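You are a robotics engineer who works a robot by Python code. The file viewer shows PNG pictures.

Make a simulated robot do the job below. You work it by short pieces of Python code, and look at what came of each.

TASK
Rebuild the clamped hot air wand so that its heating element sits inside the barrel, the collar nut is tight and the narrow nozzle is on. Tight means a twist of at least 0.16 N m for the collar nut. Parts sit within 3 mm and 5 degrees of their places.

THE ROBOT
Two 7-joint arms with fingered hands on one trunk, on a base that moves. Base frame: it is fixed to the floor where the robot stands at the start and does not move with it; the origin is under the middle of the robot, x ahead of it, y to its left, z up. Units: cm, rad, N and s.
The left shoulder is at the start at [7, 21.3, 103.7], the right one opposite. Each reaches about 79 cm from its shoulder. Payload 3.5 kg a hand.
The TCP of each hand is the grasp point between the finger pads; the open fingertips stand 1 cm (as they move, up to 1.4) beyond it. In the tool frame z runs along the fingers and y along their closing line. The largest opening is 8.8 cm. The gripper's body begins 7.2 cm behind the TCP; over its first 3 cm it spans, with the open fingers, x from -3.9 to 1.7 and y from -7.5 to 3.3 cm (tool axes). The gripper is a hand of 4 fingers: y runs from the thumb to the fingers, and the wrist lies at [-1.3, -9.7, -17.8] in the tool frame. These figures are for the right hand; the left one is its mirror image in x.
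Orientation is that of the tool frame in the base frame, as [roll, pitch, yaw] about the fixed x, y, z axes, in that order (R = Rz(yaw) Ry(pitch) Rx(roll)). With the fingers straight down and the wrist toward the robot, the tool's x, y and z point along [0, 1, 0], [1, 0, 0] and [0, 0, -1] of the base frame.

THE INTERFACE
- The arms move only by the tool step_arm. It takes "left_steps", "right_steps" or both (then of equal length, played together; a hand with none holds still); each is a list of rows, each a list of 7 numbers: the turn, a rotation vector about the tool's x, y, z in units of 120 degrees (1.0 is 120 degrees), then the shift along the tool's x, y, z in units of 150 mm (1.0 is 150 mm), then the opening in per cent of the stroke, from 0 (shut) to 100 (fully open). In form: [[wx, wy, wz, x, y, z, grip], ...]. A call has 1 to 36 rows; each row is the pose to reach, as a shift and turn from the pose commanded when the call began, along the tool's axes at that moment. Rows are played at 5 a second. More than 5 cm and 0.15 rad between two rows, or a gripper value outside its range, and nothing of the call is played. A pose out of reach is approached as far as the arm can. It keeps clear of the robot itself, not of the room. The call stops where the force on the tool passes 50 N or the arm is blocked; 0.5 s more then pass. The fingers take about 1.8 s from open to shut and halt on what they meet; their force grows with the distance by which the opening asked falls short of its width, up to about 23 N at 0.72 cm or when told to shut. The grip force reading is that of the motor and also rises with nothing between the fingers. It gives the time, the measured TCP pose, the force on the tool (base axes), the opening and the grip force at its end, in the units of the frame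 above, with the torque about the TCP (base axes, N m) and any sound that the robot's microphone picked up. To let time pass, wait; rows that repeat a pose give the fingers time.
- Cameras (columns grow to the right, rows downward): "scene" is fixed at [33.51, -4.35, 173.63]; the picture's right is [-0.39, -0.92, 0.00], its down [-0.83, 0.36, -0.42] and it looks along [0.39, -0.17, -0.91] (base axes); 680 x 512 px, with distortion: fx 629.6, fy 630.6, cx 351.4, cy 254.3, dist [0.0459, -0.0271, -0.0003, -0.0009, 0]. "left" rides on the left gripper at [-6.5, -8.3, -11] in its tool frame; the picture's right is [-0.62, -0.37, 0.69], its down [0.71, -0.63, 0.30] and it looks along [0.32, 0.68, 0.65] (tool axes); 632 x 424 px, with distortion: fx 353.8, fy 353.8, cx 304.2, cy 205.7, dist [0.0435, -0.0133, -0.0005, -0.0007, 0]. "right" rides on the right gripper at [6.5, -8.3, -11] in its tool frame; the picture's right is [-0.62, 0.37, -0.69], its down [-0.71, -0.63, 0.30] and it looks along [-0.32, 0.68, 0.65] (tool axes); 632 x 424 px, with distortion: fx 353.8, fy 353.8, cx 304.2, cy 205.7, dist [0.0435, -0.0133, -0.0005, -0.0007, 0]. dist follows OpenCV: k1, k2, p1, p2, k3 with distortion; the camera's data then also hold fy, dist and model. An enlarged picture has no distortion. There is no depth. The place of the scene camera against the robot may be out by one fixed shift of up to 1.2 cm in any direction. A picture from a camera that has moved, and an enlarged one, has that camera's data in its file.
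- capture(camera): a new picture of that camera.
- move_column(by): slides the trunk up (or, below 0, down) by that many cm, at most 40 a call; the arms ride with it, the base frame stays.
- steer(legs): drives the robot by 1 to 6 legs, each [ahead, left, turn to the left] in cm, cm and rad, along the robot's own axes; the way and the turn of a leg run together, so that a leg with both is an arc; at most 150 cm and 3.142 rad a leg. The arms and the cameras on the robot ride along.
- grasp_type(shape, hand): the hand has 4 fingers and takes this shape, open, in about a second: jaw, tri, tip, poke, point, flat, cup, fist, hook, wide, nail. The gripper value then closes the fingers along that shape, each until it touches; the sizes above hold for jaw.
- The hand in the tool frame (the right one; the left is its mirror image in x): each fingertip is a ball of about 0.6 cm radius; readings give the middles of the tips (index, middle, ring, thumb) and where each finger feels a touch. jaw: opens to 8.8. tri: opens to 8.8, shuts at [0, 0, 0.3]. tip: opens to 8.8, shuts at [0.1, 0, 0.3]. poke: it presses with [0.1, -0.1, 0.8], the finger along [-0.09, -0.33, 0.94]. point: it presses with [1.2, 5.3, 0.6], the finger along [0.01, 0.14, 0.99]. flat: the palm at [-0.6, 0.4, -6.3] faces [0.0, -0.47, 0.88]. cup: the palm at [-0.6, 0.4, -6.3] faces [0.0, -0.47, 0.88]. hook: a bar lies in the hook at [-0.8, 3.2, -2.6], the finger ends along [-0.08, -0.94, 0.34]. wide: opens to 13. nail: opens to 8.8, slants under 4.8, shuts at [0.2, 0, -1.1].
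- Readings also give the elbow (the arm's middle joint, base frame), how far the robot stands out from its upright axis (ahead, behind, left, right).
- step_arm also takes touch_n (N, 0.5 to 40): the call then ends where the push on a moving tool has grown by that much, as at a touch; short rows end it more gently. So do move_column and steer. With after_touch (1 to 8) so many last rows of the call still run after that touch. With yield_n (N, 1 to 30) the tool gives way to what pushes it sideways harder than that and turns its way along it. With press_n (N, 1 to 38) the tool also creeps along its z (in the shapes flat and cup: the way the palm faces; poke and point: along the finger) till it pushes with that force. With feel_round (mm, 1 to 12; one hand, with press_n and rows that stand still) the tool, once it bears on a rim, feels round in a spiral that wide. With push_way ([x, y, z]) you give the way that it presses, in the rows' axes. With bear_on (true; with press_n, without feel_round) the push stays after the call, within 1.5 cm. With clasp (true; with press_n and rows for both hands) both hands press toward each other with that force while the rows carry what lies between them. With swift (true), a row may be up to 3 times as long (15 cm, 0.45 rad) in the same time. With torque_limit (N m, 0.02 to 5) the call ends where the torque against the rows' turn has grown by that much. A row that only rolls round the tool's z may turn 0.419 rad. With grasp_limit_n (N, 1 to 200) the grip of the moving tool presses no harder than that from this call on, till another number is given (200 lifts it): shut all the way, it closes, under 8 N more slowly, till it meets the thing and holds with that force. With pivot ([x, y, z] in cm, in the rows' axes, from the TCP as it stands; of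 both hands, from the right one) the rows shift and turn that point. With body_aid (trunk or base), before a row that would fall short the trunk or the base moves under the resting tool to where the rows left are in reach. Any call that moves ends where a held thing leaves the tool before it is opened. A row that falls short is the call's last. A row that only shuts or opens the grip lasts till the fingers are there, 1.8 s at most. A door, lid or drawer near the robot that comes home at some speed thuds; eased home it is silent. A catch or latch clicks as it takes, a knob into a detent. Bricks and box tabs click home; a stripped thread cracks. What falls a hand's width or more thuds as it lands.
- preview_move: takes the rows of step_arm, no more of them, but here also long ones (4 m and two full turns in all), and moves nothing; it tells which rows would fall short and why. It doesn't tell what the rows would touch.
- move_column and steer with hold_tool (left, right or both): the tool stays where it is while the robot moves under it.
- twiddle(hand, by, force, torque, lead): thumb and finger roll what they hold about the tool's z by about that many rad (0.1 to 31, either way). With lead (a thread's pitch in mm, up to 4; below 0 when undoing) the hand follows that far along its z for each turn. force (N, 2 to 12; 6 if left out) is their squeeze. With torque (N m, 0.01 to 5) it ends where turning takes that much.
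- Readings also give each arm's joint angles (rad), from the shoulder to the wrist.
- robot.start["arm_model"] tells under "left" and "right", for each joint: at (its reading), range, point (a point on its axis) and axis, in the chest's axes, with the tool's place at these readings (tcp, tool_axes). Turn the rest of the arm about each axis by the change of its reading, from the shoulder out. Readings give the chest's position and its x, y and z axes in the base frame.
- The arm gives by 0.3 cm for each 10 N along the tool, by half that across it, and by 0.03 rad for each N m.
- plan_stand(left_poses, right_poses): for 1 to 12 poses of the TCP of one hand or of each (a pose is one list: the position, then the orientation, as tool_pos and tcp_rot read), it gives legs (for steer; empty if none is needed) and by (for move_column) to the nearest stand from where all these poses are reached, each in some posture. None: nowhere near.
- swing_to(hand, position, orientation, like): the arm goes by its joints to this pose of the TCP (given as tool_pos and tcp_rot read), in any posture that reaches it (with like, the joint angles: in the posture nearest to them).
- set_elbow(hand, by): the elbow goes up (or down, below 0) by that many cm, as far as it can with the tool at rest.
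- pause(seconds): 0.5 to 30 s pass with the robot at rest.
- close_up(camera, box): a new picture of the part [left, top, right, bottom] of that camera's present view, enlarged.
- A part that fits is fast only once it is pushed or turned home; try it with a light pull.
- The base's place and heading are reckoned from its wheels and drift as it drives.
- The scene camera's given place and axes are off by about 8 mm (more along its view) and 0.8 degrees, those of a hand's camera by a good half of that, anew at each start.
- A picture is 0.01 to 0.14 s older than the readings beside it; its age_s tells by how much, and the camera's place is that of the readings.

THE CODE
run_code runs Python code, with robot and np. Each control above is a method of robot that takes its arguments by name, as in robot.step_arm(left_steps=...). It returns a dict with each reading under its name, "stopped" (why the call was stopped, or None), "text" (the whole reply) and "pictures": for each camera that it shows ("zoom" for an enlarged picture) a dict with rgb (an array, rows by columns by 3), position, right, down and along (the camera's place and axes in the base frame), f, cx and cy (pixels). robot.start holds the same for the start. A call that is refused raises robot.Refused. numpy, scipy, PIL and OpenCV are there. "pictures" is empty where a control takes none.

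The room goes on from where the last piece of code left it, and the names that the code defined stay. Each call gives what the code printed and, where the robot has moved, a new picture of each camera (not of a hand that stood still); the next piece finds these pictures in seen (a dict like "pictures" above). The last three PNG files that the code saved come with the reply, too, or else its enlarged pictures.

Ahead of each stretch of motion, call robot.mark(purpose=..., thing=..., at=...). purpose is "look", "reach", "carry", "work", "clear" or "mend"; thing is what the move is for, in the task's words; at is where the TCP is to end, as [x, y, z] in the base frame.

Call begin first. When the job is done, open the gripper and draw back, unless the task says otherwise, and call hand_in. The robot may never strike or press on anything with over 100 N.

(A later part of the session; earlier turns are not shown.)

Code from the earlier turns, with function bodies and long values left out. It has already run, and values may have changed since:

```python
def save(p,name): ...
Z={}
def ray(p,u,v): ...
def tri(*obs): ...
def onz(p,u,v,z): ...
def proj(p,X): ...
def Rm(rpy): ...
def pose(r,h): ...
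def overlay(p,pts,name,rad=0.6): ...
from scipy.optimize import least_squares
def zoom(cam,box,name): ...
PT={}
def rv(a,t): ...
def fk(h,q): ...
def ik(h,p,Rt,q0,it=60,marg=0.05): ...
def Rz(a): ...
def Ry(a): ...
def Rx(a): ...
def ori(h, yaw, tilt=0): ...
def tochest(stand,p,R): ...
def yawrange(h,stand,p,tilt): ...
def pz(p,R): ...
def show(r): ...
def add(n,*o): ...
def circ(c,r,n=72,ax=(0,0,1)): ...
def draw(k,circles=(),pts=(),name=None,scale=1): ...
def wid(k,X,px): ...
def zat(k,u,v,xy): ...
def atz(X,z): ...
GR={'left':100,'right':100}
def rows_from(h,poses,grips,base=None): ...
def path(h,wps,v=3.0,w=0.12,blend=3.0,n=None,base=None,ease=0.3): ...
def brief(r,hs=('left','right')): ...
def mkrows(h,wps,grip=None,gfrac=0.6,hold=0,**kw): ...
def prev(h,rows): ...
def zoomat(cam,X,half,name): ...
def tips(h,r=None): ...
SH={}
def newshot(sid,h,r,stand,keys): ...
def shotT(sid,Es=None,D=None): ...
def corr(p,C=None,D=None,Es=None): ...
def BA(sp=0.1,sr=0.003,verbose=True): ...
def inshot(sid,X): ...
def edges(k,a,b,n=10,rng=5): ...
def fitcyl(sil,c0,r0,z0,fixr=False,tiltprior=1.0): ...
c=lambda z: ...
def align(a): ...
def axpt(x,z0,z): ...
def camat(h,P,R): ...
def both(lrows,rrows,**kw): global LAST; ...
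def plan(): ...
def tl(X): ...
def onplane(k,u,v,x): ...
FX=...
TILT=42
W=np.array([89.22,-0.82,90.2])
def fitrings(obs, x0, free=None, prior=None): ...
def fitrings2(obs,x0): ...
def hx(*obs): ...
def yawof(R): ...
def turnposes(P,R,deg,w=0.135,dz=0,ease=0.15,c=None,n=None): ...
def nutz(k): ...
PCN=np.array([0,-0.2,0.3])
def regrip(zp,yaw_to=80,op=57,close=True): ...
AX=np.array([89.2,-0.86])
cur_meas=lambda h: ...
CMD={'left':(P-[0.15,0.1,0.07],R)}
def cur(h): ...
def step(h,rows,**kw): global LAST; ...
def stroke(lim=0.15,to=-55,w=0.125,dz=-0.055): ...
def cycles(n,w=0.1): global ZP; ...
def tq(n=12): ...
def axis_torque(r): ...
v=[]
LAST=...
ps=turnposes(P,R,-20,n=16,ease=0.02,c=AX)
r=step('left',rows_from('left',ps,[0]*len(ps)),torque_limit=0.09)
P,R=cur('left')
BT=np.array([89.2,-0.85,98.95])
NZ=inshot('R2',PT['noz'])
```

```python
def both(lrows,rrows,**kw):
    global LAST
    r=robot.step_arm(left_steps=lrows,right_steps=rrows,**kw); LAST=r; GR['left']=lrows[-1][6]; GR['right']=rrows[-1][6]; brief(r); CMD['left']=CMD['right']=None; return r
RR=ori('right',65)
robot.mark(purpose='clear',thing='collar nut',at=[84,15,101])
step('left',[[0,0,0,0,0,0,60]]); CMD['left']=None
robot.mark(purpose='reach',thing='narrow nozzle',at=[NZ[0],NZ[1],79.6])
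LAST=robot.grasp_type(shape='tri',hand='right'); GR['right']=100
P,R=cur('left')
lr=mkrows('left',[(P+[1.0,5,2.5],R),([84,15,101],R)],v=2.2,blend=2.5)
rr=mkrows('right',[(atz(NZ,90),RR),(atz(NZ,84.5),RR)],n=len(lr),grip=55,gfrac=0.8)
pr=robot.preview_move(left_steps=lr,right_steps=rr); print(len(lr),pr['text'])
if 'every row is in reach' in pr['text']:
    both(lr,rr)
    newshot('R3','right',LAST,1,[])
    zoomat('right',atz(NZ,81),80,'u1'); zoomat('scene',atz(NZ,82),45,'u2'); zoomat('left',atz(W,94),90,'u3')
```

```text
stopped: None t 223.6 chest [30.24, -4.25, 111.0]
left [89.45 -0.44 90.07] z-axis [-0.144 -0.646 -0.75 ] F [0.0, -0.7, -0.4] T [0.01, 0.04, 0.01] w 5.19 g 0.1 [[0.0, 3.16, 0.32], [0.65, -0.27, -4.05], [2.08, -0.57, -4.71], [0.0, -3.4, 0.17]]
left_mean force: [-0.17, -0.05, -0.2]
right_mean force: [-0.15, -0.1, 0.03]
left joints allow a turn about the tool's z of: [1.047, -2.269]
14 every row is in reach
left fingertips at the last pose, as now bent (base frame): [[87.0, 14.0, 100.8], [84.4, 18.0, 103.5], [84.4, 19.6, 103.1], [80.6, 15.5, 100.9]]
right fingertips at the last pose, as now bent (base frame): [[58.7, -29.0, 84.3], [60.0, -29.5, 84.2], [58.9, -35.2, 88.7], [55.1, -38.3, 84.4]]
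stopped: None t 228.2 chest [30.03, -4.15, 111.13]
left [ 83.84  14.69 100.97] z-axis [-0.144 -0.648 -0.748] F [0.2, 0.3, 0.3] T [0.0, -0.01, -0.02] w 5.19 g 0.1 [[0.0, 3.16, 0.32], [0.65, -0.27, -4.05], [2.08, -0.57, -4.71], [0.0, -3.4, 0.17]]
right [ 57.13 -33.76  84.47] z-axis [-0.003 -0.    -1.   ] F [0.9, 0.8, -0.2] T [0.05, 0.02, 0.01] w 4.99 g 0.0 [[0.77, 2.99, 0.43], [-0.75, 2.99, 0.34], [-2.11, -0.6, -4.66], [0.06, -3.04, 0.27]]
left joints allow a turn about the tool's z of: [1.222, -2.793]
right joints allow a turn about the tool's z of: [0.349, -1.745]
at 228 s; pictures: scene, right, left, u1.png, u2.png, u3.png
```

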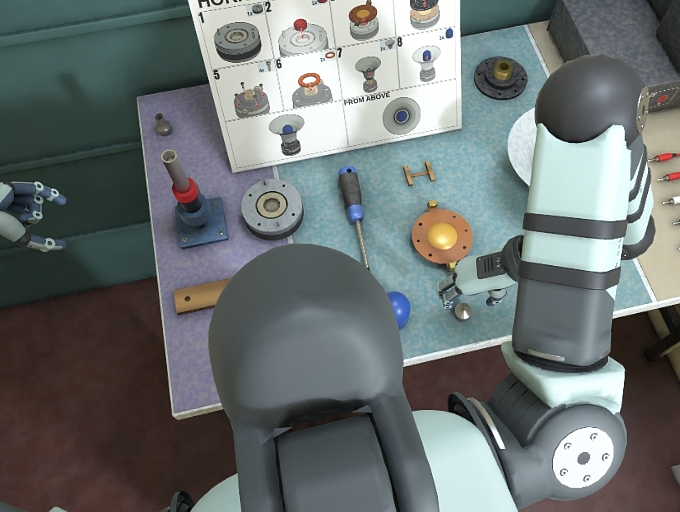

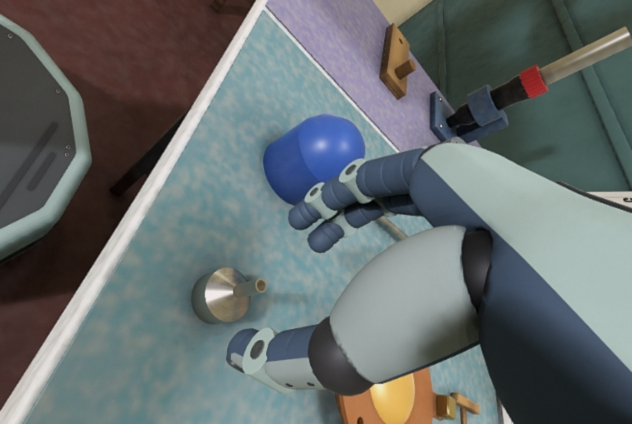

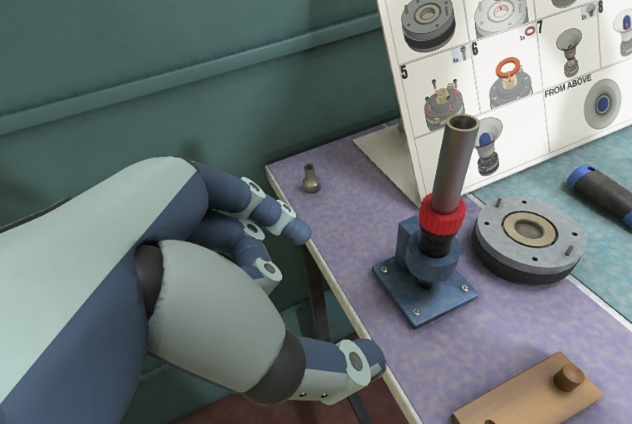

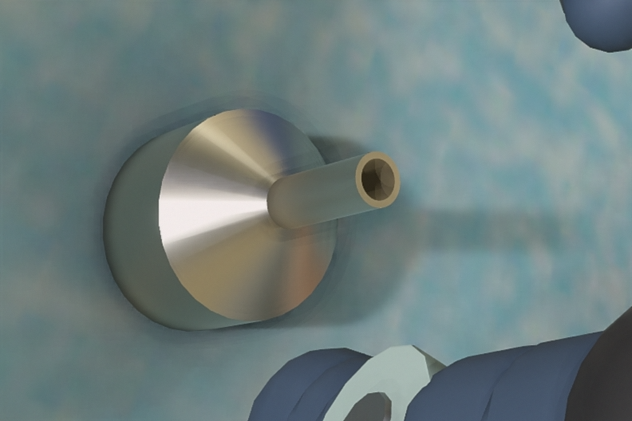

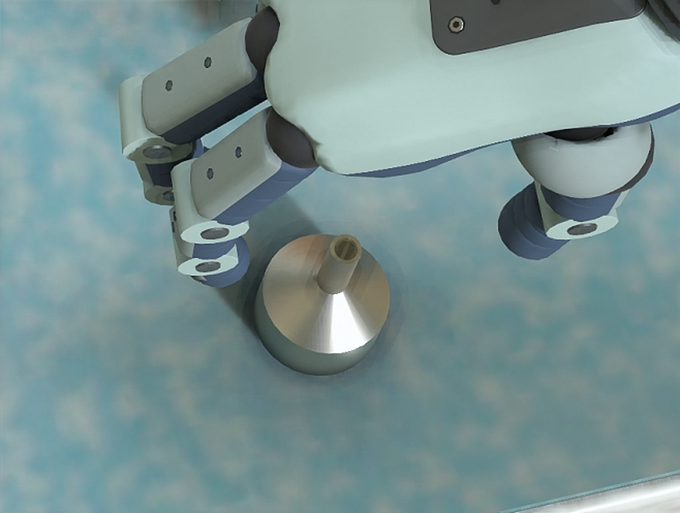

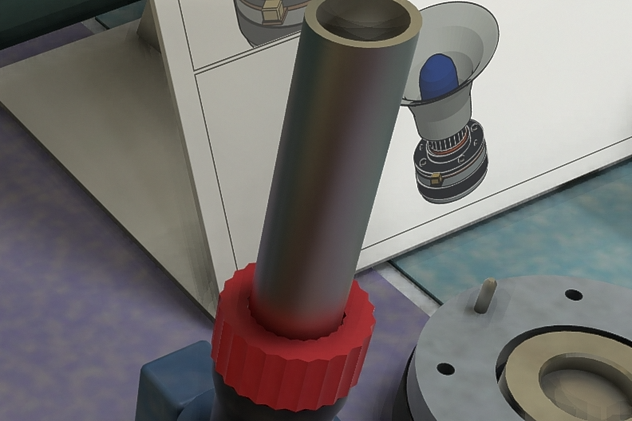

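```python
Z['u1']['shot']='R3'
add('noz',('u1',378,180),('u2',346.5,248)); add('nozc',('u1',248,215),('u2',326,294))
T=tips('right')
FX+=[('u2',220,259,T[0],4,'R3'),('u2',531,228,T[3],4,'R3')]
BA(sp=0.15,sr=0.004,verbose=False)
print(SH['R3']['e'].round(3))
for n in ('noz','nozc','wand'): print(n,PT[n].round(2),inshot('R3',PT[n]).round(2))
NZ=inshot('R3',PT['nozc']); print('base',zat('u1',191,228,PT['nozc']),zat('u2',318,316,PT['nozc']))
draw('u1',[(PT['nozc'],1.32),(atz(PT['nozc'],78.4),1.32),(PT['noz'],.33)])
```

```text
[ 0.164 -0.101  0.156 -0.001 -0.001 -0.   ]
noz [ 57.34 -33.56  82.46] [ 57.17 -33.46  82.3 ]
nozc [ 57.32 -33.58  79.81] [ 57.16 -33.48  79.65]
wand [89.26 -0.8  90.19] [89.09 -0.69 90.04]
base [ 57.32 -33.57  78.46] [ 57.3  -33.61  78.47]
at 228 s; pictures: o_u1.png
```

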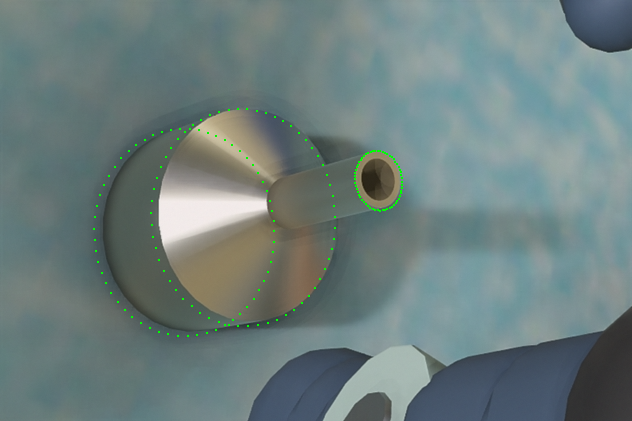

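```python
rows=mkrows('right',[([57.15,-33.55,79.45],RR)],grip=46,v=0.6,gfrac=0.7,ease=0.15)
r=step('right',rows,touch_n=3)
print([t.round(2) for t in tips('right')])
zoomat('right',atz(NZ,80),90,'u4'); zoomat('scene',atz(NZ,81),45,'u5')
```

```text
stopped: None t 230.8 chest [30.04, -4.18, 111.13]
right [ 57.24 -33.59  79.51] z-axis [ 0.002 -0.002 -1.   ] F [0.4, 0.6, -0.2] T [0.01, 0.01, -0.01] w 4.02 g 0.0 [[0.7, 2.66, 0.17], [-0.69, 2.56, 0.31], [-2.11, -0.6, -4.66], [-0.02, -2.7, 0.17]]
right joints allow a turn about the tool's z of: [0.524, -1.745]
[array([ 57.72, -30.88,  79.34]), array([ 58.94, -31.55,  79.2 ]), array([ 58.89, -35.01,  84.18]), array([ 56.13, -36.05,  79.34])]
at 231 s; pictures: scene, right, u4.png, u5.png
```

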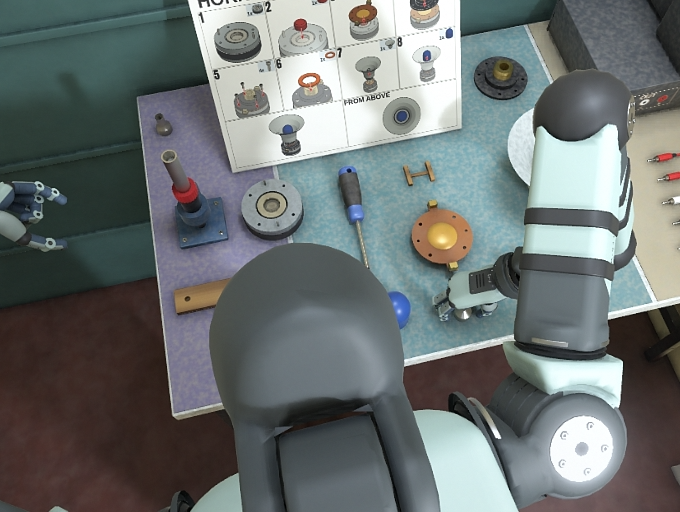

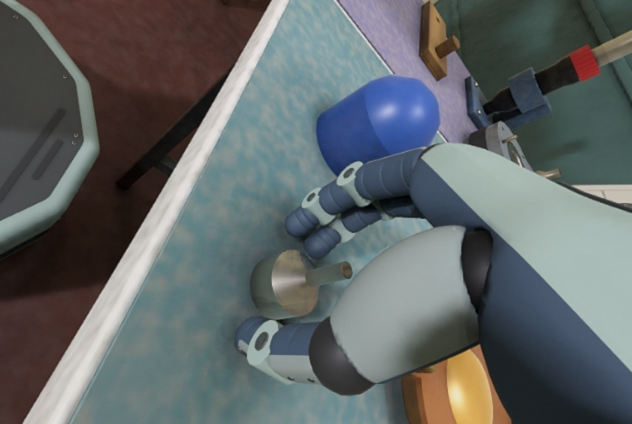

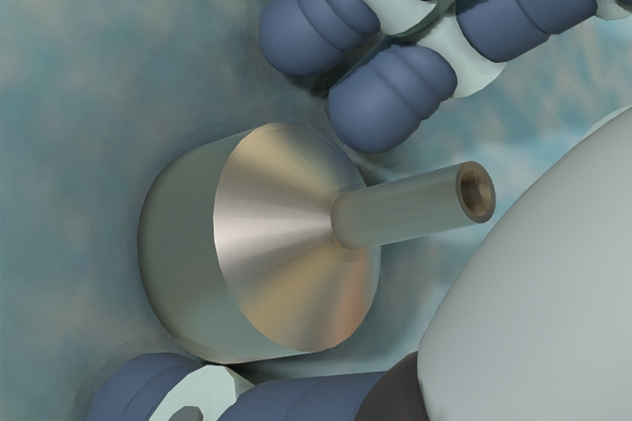

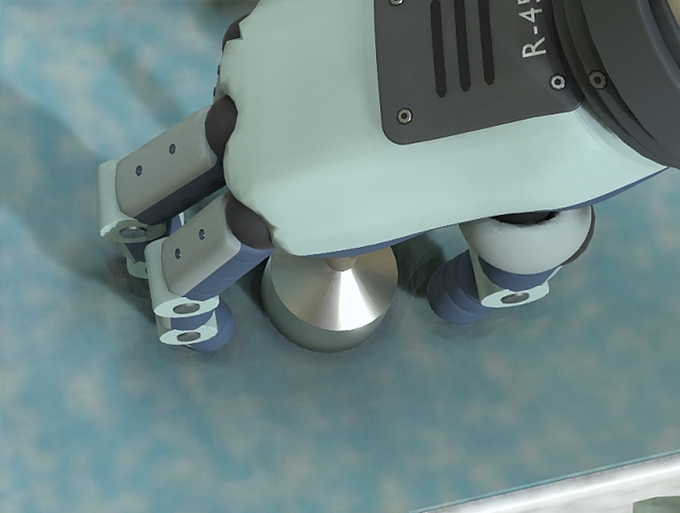

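```python
print(zat('u4',297,237,NZ),zat('u4',475,192,NZ))
P,R=cur('right')
r=step('right',rows_from('right',[(P+[0,0,-0.08],R)]*2,[42,0]),grasp_limit_n=14)
print([t.round(2) for t in tips('right')])
zoomat('right',atz(NZ,80),90,'u6'); zoomat('scene',atz(NZ,81),45,'u7')
```

```text
[ 57.24 -33.66  79.62] [ 57.23 -33.63  82.26]
stopped: None t 232.3 chest [30.04, -4.16, 111.13]
right [ 57.25 -33.43  79.35] z-axis [ 0.002 -0.002 -1.   ] F [0.7, -0.3, 0.4] T [-0.02, 0.01, -0.01] w 2.03 g 6.4 [[0.63, 1.03, 0.41], [-0.71, 1.54, 0.25], [-2.11, -0.6, -4.66], [0.01, -1.99, 0.23]]
right_touch: [[0.42, 0.8, 0.47], [-0.58, 1.05, 0.24], -, [-0.23, -1.43, 0.22]]
right joints allow a turn about the tool's z of: [0.524, -1.745]
[array([ 57.11, -32.23,  78.94]), array([ 58.54, -32.33,  79.1 ]), array([ 58.9 , -34.85,  84.02]), array([ 56.41, -35.23,  79.12])]
at 232 s; pictures: scene, right, u6.png, u7.png
```

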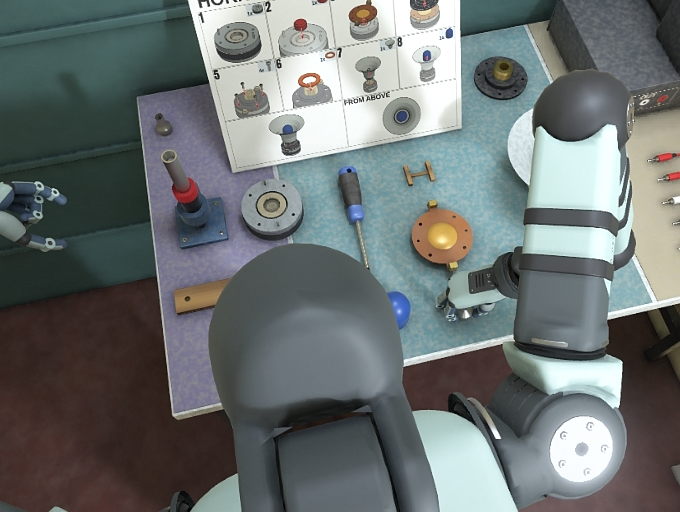

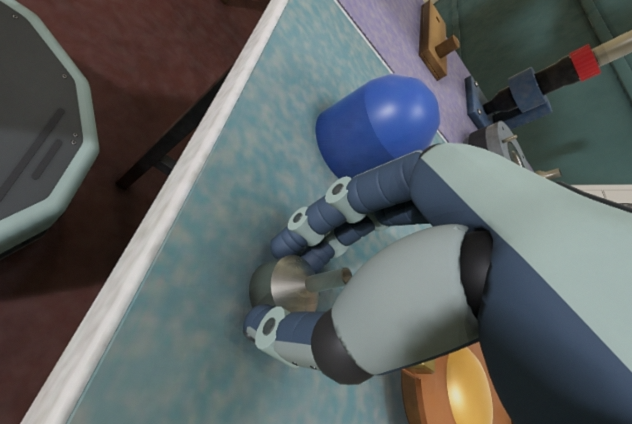

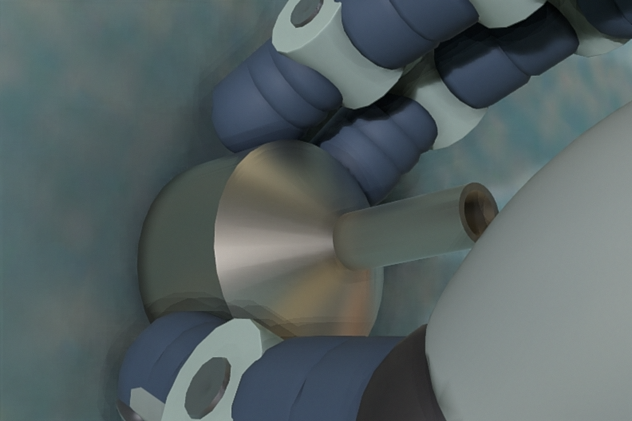

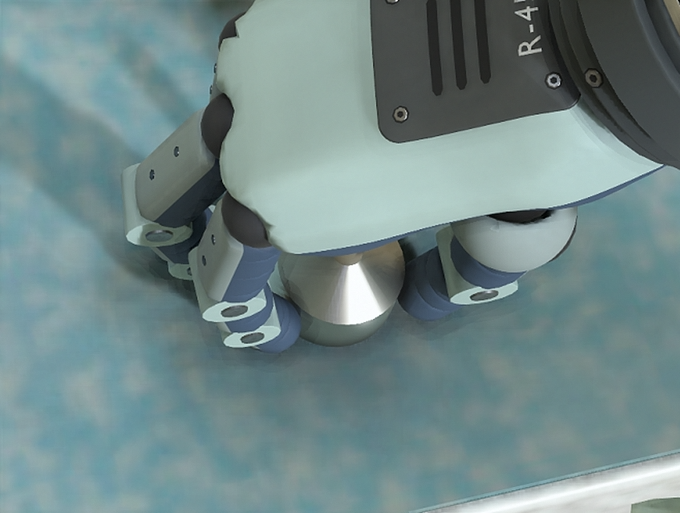

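```python
LAST=robot.pause(seconds=0.5); brief(LAST,('right',))
zoomat('right',atz(NZ,80),90,'u6')
print(zat('u6',299,250,NZ))
```

```text
stopped: None t 232.8 chest [30.03, -4.16, 111.13]
right [ 57.24 -33.46  79.34] z-axis [ 0.002 -0.002 -1.   ] F [-0.5, -0.6, 0.3] T [-0.03, -0.05, 0.0] w 1.86 g 9.8 [[0.7, 1.18, 0.3], [-0.68, 1.5, 0.41], [-2.1, -0.58, -4.94], [0.08, -1.73, 0.18]]
left_mean force: [0.23, -0.2, -0.11]
right_mean force: [-0.2, -0.44, 0.98]
right_touch: [[0.41, 0.83, 0.3], [-0.58, 1.14, 0.3], -, [-0.05, -1.37, 0.19]]
[ 57.3  -33.81  79.6 ]
at 233 s; pictures: scene, u6.png
```

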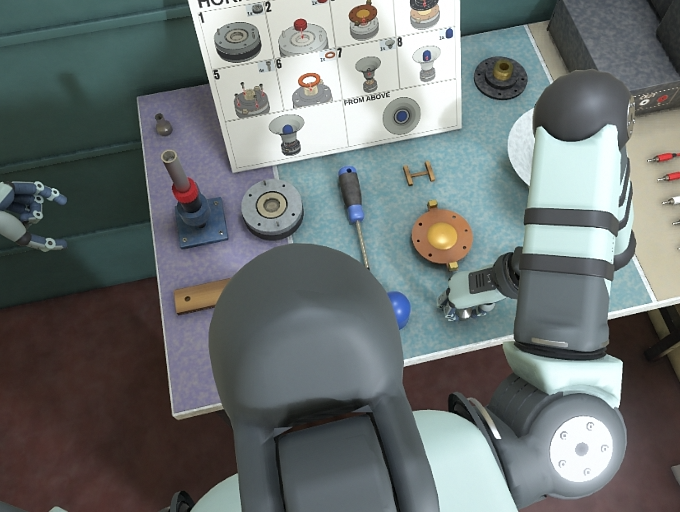

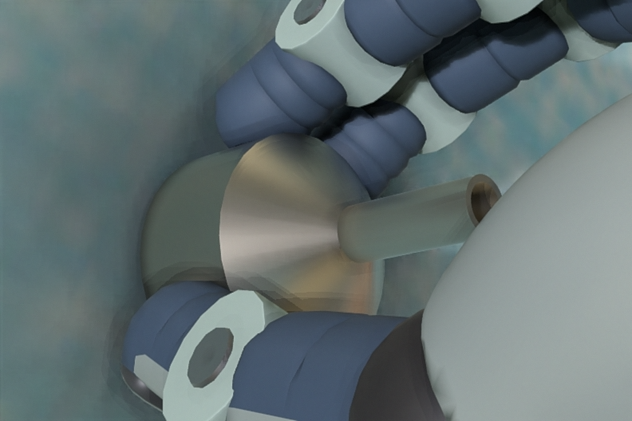

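```python
CMD['right']=None
P,R=cur('right'); WT=np.array([89.15,-0.8,98.9]); NC=np.array([-0.25,-0.15,0])
robot.mark(purpose='carry',thing='narrow nozzle',at=list((atz(WT,98.8)-RR@NC).round(2)))
rows=mkrows('right',[(P+[0,0,11],RR),([77,-13,101.6],RR),(atz(WT,101.3)-RR@NC,RR)],v=2.8,blend=3.0,ease=0.28)
pr=prev('right',rows); print(len(rows))
if 'every row is in reach' in pr['text']:
    r=step('right',rows); CMD['right']=None
    zoomat('right',atz(WT,100),90,'v1'); zoomat('left',atz(WT,100),70,'v2'); zoomat('scene',atz(WT,100),45,'v3')
```

```text
preview: every row is in reach
right fingertips at the last pose, as now bent (base frame): [[88.9, 0.7, 101.1], [90.3, 0.4, 101.0], [90.7, -2.1, 106.4], [88.2, -2.3, 101.2]]
30
stopped: None t 239.8 chest [30.08, -3.98, 111.06]
right [ 88.99  -0.77 101.45] z-axis [ 0.002  0.003 -1.   ] F [-0.5, -0.5, 0.2] T [-0.01, -0.02, 0.01] w 1.75 g 10.0 [[0.77, 1.08, 0.35], [-0.73, 1.42, 0.22], [-2.06, -0.36, -5.52], [0.04, -1.79, 0.16]]
right_touch: [[0.33, 0.79, 0.25], [-0.57, 1.1, 0.29], -, [-0.12, -1.42, 0.17]]
right joints allow a turn about the tool's z of: [0.175, -0.349]
at 240 s; pictures: scene, right, v1.png, v2.png, v3.png
```

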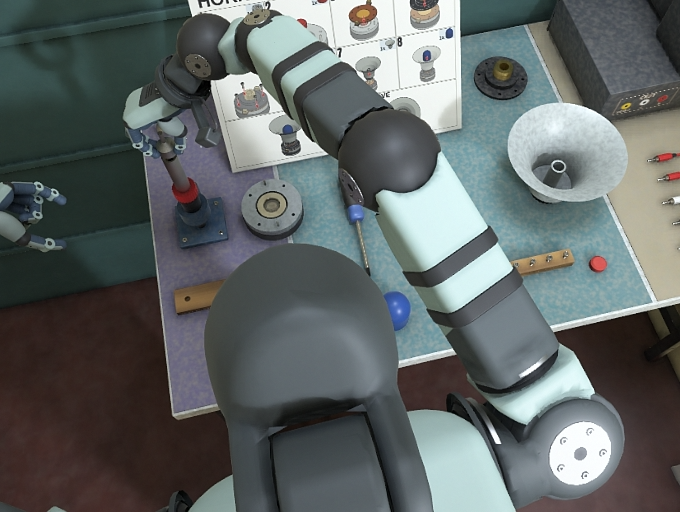

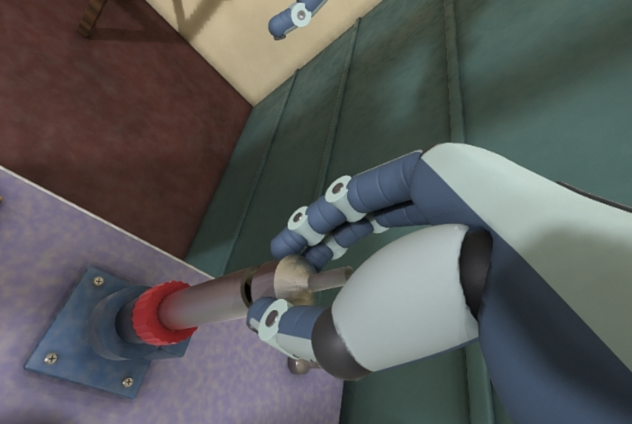

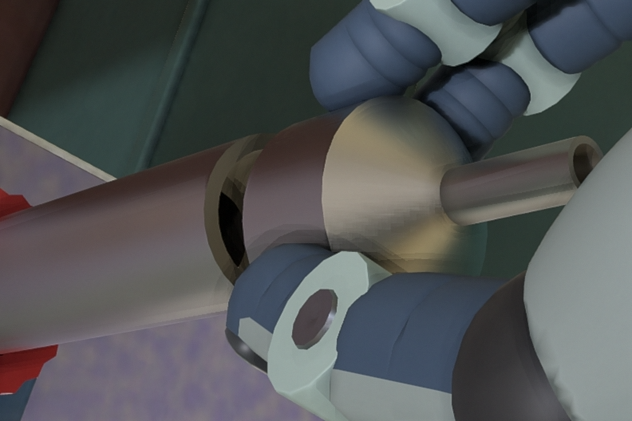

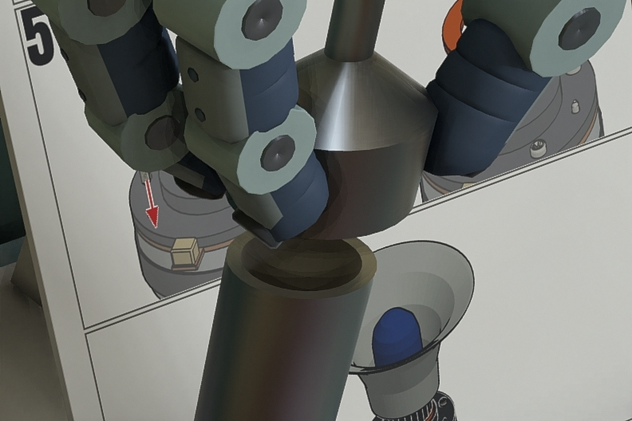

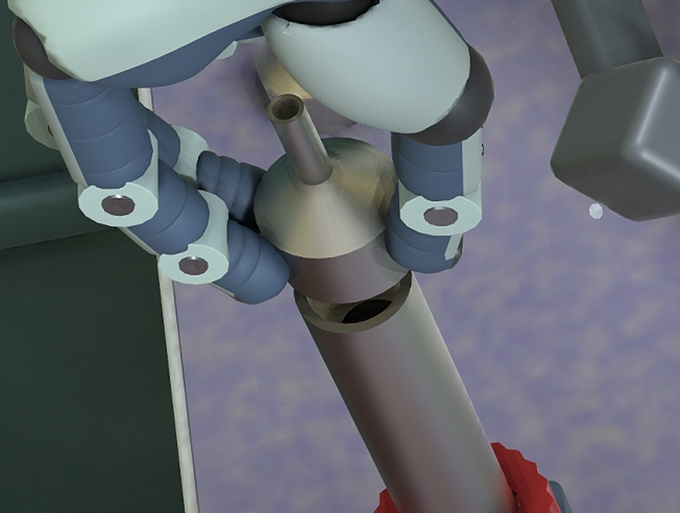

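```python
zoomat('left',atz(WT,101.8),75,'v4')
zoomat('right',atz(WT,98),130,'v5')
```

```text
at 240 s; pictures: v4.png, v5.png
```

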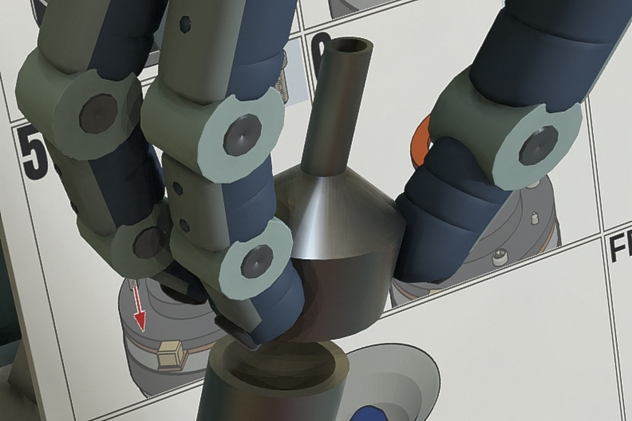

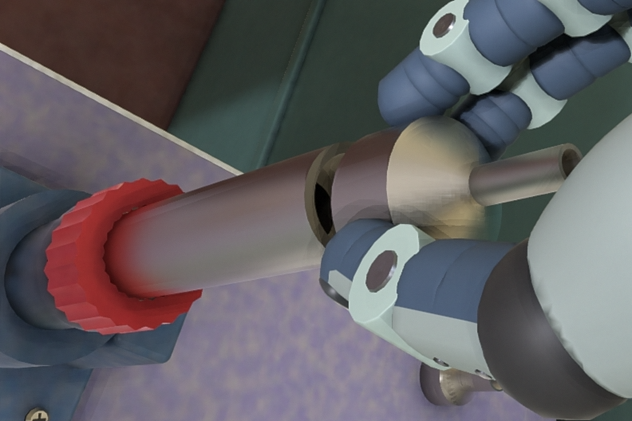

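```python
def ringdist(p,c,a,rad,pts,sh):
    C=circ(c,rad,720,a) if rad>0 else np.array([c]); d=C-p['position']
    uv=np.c_[p['cx']+p['f']*(d@p['right'])/(d@p['along']),p['cy']+p['f']*(d@p['down'])/(d@p['along'])]+sh
    sc=(c-p['position'])@p['along']/p['f']
    if rad==0: return list((uv[0]-pts[0])*sc/0.015)
    return [np.min(np.linalg.norm(uv-q,axis=1))*sc/0.025 for q in pts]
BT=np.array([89.17,-0.87,98.94])
def fitnoz(D,x0):
    ks=list(D); cams={k:corr(Z[k]) for k in ks}
    def res(x):
        a=np.array([x[3],x[4],1.]); a/=np.linalg.norm(a); o=[]
        for i,k in enumerate(ks):
            sh=x[8+2*i:10+2*i]; d=D[k]; p=cams[k]
            if 'bar' in d: o+=ringdist(p,BT,[0,0,1],1.065,d['bar'],sh)
            if 'barc' in d: o+=ringdist(p,BT,[0,0,1],0,d['barc'],sh)
            if 'cone' in d: o+=ringdist(p,x[:3]+a*x[5],a,x[7],d['cone'],sh)
            if 'bot' in d: o+=ringdist(p,x[:3],a,x[7],d['bot'],sh)
            if 'tip' in d: o+=ringdist(p,x[:3]+a*x[6],a,0,d['tip'],sh)
        return np.r_[o,(x[5:8]-[1.35,4.0,1.29])/0.05,x[8:]/40]
    s=least_squares(res,np.r_[x0,0,0,1.35,4.0,1.29,np.zeros(2*len(ks))],loss='soft_l1',x_scale=[1,1,1,.3,.3,1,1,1]+[50]*2*len(ks))
    print('bottom - barrel top',(s.x[:3]-BT).round(3),'tilt',np.degrees(s.x[3:5]).round(1),s.x[5:].round(2),'rms',np.sqrt(np.mean(s.fun**2)).round(2)); return s.x
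D={'v3':dict(bar=[(294,295),(300,312),(320,327),(345,333),(375,328),(400,311),(411,285)],cone=[(254,205),(260,178),(277,157),(335,138),(365,143),(385,157),(258,228),(275,248),(305,258),(340,254),(370,242)],bot=[(300,292),(335,303),(365,299),(390,286)],tip=[(286,107.5)]),
   'v2':dict(bar=[(225,260),(240,282),(270,294),(305,298),(345,292),(370,277),(377,262),(365,244)],cone=[(320,149),(360,152),(400,147),(425,136),(435,118)],bot=[(320,237),(350,238),(385,231),(408,215)]),
   'v4':dict(barc=[(279,363)],tip=[(348,45)]),
   'v1':dict(bar=[(258,135),(235,143),(214,170),(205,205),(210,245),(226,278)],cone=[(390,96),(360,105),(335,135),(323,180),(326,225),(420,103),(450,128),(487,225),(482,265)],bot=[(290,126),(262,150),(246,185),(243,215),(247,255)],tip=[(588,163)])}
xz=fitnoz(D,BT+[0,0,1.5])
```

```text
bottom - barrel top [ 0.112 -0.241  1.035] tilt [1.2 0.9] [  1.39   4.04   1.32  -6.16  -7.16  -5.49 -11.7   -4.23  -9.61  10.11
 -15.21] rms 0.95
at 240 s; pictures: none, as the robot has not moved
```

```python
P,R=cur('right'); bot=P+R@NC+[0,0,-1.3]
Ra=align([0.019,0.014,1]); bot2=bot+[-0.11,0.24,-0.7]
rows=mkrows('right',[(bot2+Ra@(P-bot),Ra@R)],n=3)
r=step('right',rows,touch_n=3); CMD['right']=None
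zoomat('right',atz(WT,100),90,'w1'); zoomat('left',atz(WT,101),75,'w2'); zoomat('scene',atz(WT,100),45,'w3')
```

```text
stopped: None t 240.8 chest [30.07, -3.98, 111.06]
right [ 88.93  -0.61 100.69] z-axis [ 0.02   0.016 -1.   ] F [-0.1, 0.2, -0.5] T [0.0, -0.03, -0.01] w 1.75 g 9.8 [[0.77, 1.08, 0.35], [-0.73, 1.42, 0.22], [-2.06, -0.36, -5.52], [0.04, -1.79, 0.16]]
right_touch: [[0.47, 0.8, 0.3], [-0.57, 1.16, 0.32], -, [-0.12, -1.37, 0.21]]
right joints allow a turn about the tool's z of: [0.0, -0.524]
at 241 s; pictures: scene, right, w1.png, w2.png, w3.png
```

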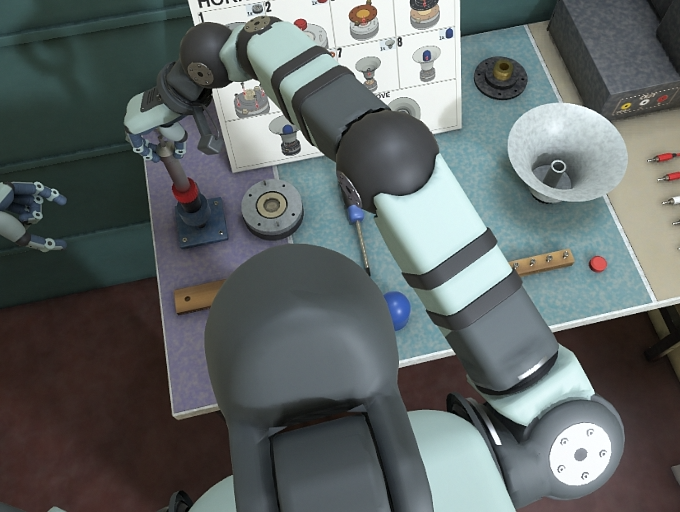

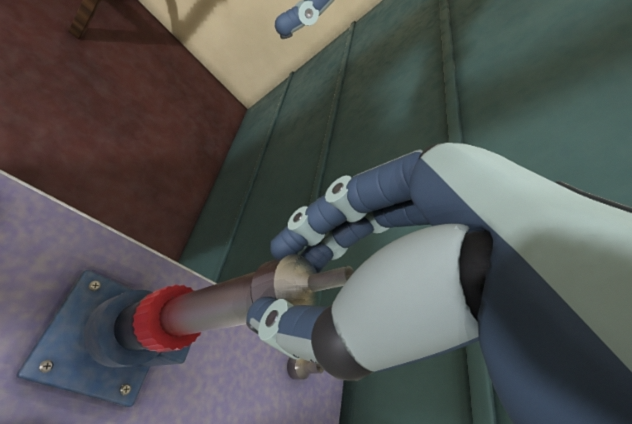

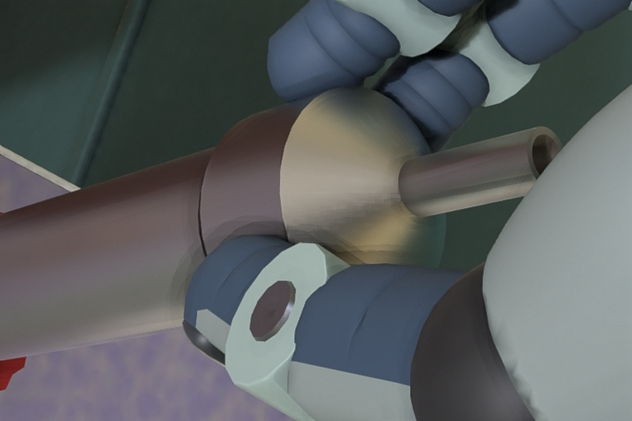

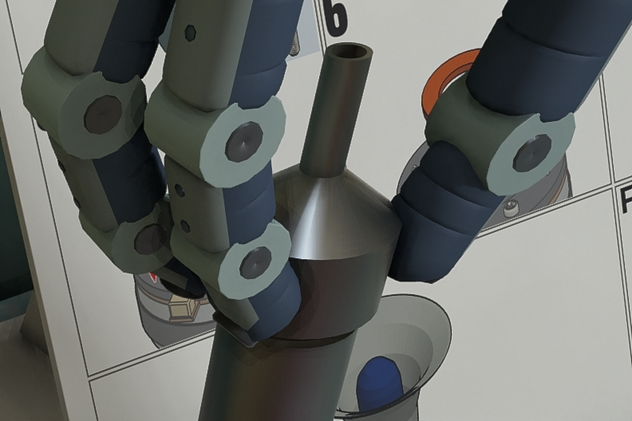

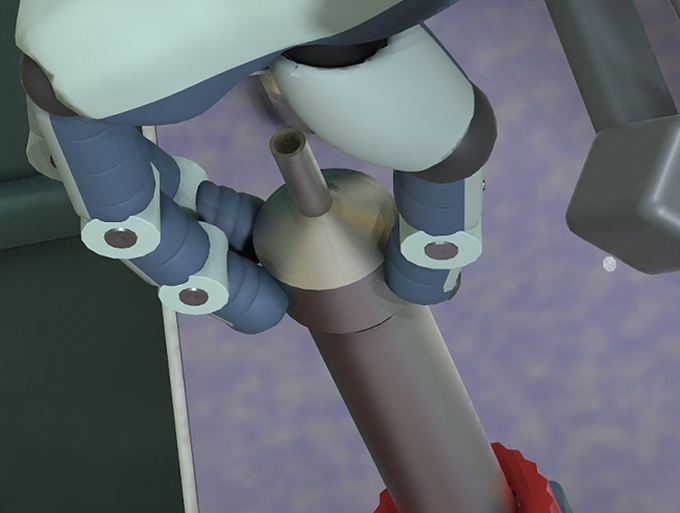

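```python
silB=[('w2',edges('w2',(214,340),(200,415))),('w2',edges('w2',(352,345),(337,405))),('w3',edges('w3',(314,342),(384,486))),('w3',edges('w3',(431,312),(488,436))),('w1',edges('w1',(85,189),(195,153))),('w1',edges('w1',(35,354),(175,326)))]
xb=fitcyl(silB[:4],WT,1.065,99,tiltprior=0.003)
print('tip',hx(('w3',288.5,142),('w2',349,51)),'cone',hx(('w3',325,229),('w2',318,222)), 'spout base',hx(('w3',314,199),('w2',324,168)))
xb2=fitcyl(silB[2:],WT,1.065,99,tiltprior=0.003)
print('own+scene tip',hx(('w3',288.5,142),('w1',545,155)),'cone',hx(('w3',325,229),('w1',363,192)))
```

```text
cyl at z 99 [89.272 -0.809] tilt deg [ 0.04 -0.08] r 1.077 rms 0.006
tip [89.32342685 -0.85616576] cone [89.1308991  -0.79334633] spout base [89.27033623 -0.83589676]
cyl at z 99 [89.006 -0.821] tilt deg [-0.06  0.01] r 1.074 rms 0.015
own+scene tip [88.84831358 -0.88649559] cone [88.84210624 -0.81216992]
at 241 s; pictures: none, as the robot has not moved
```

```python
robot.mark(purpose='work',thing='narrow nozzle',at=[88.98,-0.61,99.2])
P,R=cur('right'); PW=P.copy()
ps=[(P+[0.06,0,-0.18*i],R) for i in range(1,12)]
r=step('right',rows_from('right',ps,[0]*len(ps)),touch_n=5); CMD['right']=None
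print('went',(cur('right')[0]-PW).round(2))
zoomat('right',atz(WT,100),90,'x1'); zoomat('left',atz(WT,101),75,'x2'); zoomat('scene',atz(WT,100),45,'x3')
```

```text
stopped: stopped in row 11 (right hand): the force on the tool changed by as much as was asked; the commanded pose now lies on the row's line, as far along as the tool got t 243.5 chest [30.04, -3.97, 111.06]
right [88.89 -0.48 99.43] z-axis [ 0.02   0.016 -1.   ] F [-0.1, 0.2, 1.6] T [-0.03, 0.03, -0.02] w 1.83 g 14.6 [[0.73, 1.05, 0.36], [-0.73, 1.42, 0.22], [-2.06, -0.36, -5.52], [0.14, -1.71, 0.2]]
right_touch: [[0.47, 0.82, 0.33], [-0.58, 1.14, 0.3], -, [0.06, -1.45, 0.27]]
right joints allow a turn about the tool's z of: [0.0, -0.524]
stopped in row 11 (right hand): the force on the tool changed by as much as was asked; the commanded pose now lies on the row's line, as far along as the tool got
went [-0.04  0.13 -1.26]
at 243 s; pictures: scene, right, x1.png, x2.png, x3.png
```

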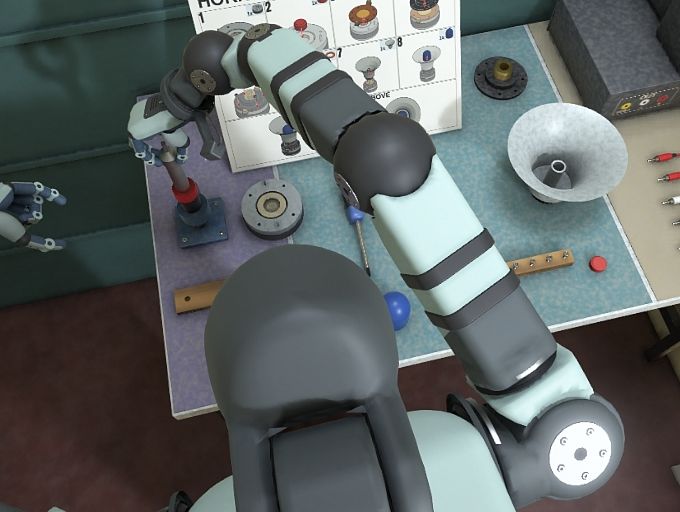

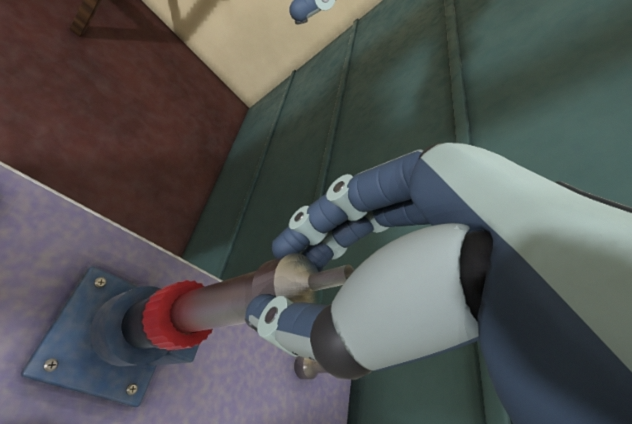

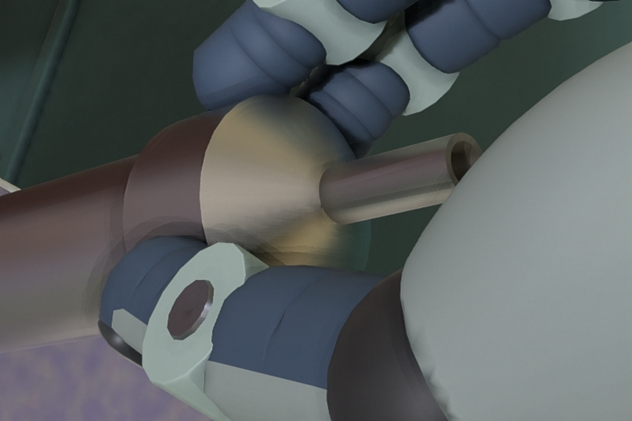

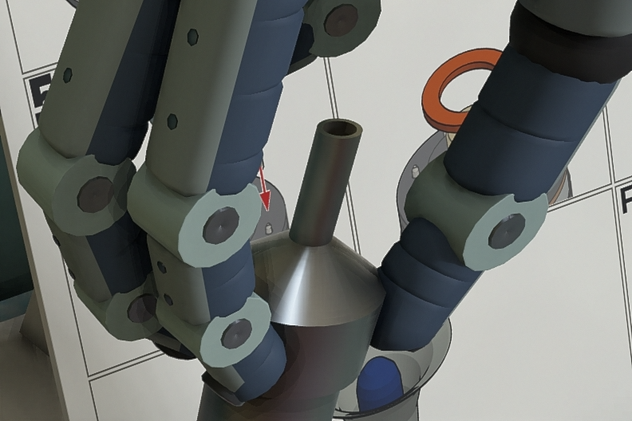

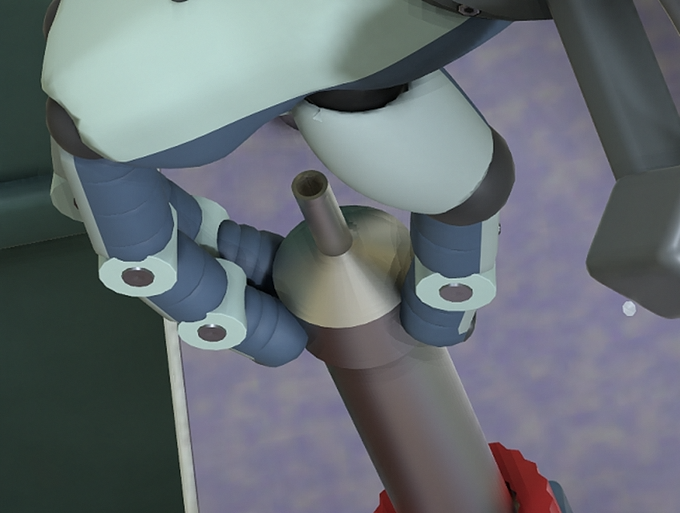

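```python
P,R=cur('right'); PX=P.copy()
ps=[(P+[0,0,-0.12*i],R) for i in range(1,11)]
r=step('right',rows_from('right',ps,[0]*len(ps)),touch_n=12,grasp_limit_n=18); CMD['right']=None
print('went',(cur('right')[0]-PX).round(2))
zoomat('right',atz(WT,100),90,'y1'); zoomat('left',atz(WT,101),75,'y2'); zoomat('scene',atz(WT,100),45,'y3')
```

```text
stopped: None t 245.9 chest [30.03, -4.05, 111.07]
right [88.94 -0.61 98.76] z-axis [ 0.024  0.017 -1.   ] F [0.8, 0.8, 8.7] T [-0.01, -0.02, -0.04] w 1.83 g 18.0 [[0.73, 0.93, 0.28], [-0.61, 1.49, 0.19], [-2.06, -0.36, -5.52], [-0.05, -1.64, 0.19]]
right_touch: [[0.42, 0.82, 0.37], [-0.55, 1.2, 0.21], -, [-0.05, -1.38, 0.15]]
right joints allow a turn about the tool's z of: [0.0, -0.524]
heard: snap
went [ 0.05 -0.13 -0.67]
at 246 s; pictures: scene, right, y1.png, y2.png, y3.png
```

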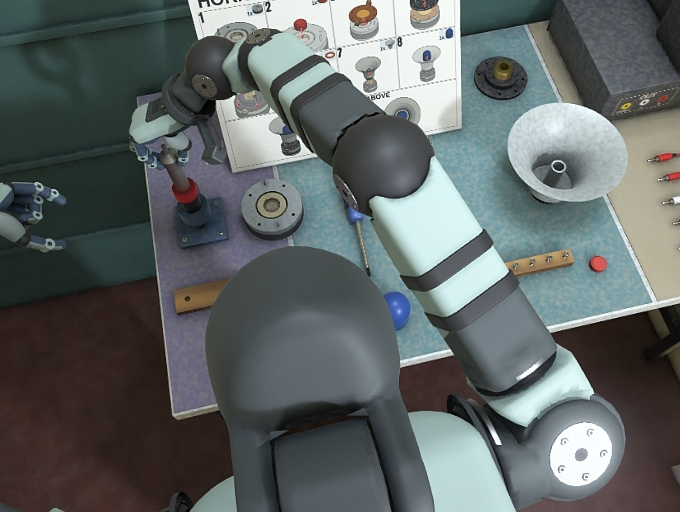

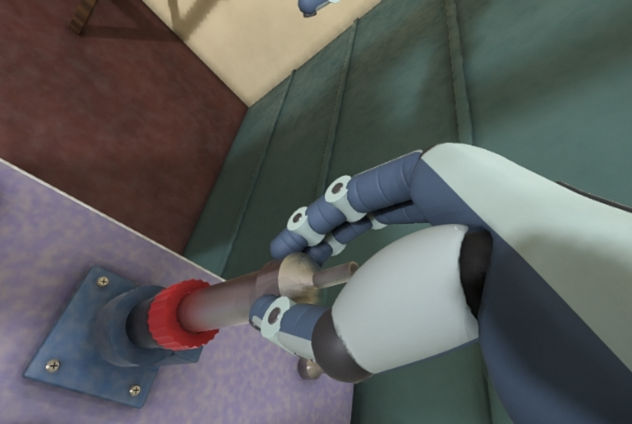

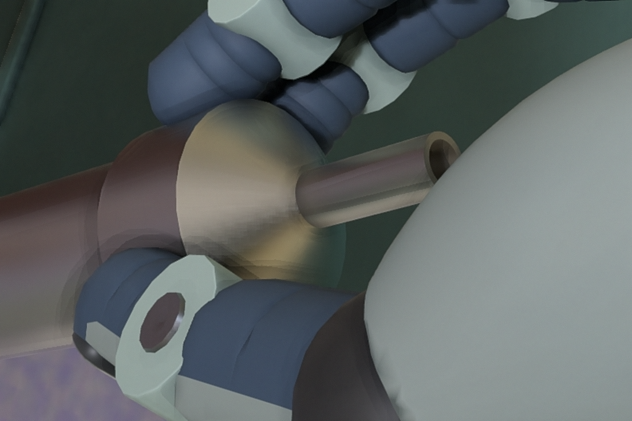

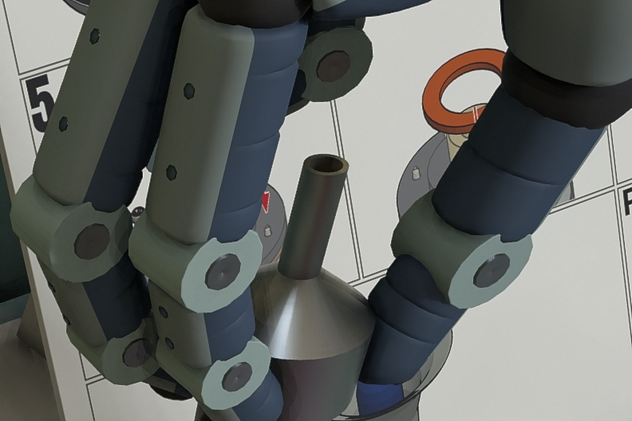

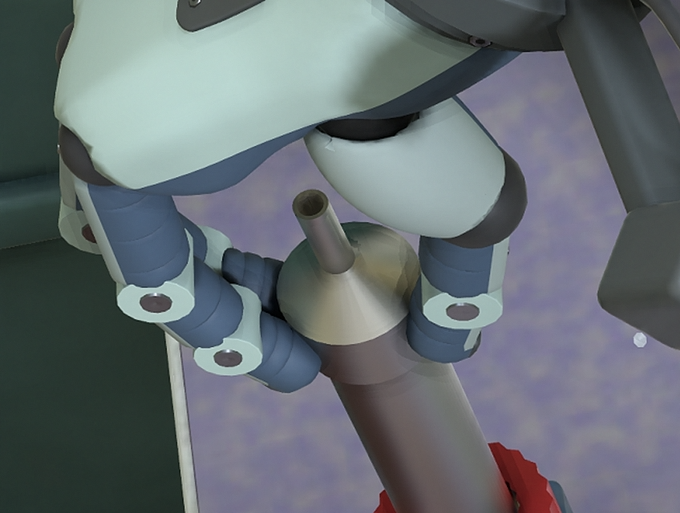

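```python
P,R=cur('right'); PY=P.copy()
ps=[(P+[0,0,d],R) for d in (0.15,0.3,0.42,0.52,0.6,0.66)]
r=step('right',rows_from('right',ps,[0]*len(ps))+rows_from('right',ps[-1:],[0]),touch_n=10.5); CMD['right']=None
print('went',(cur('right')[0]-PY).round(2))
zoomat('left',atz(WT,101),75,'y4'); zoomat('scene',atz(WT,100),45,'y5')
```

```text
stopped: None t 247.5 chest [30.19, -4.01, 110.96]
right [88.95 -0.49 98.87] z-axis [ 0.02   0.017 -1.   ] F [-0.1, -0.6, 2.7] T [-0.05, -0.01, -0.02] w 1.8 g 18.0 [[0.73, 0.93, 0.28], [-0.63, 1.46, 0.25], [-2.06, -0.36, -5.52], [-0.05, -1.64, 0.19]]
right_touch: [[0.51, 0.7, 0.25], [-0.5, 1.17, 0.22], -, [-0.12, -1.37, 0.2]]
right joints allow a turn about the tool's z of: [0.0, -0.524]
went [0.01 0.12 0.11]
at 248 s; pictures: scene, y4.png, y5.png
```

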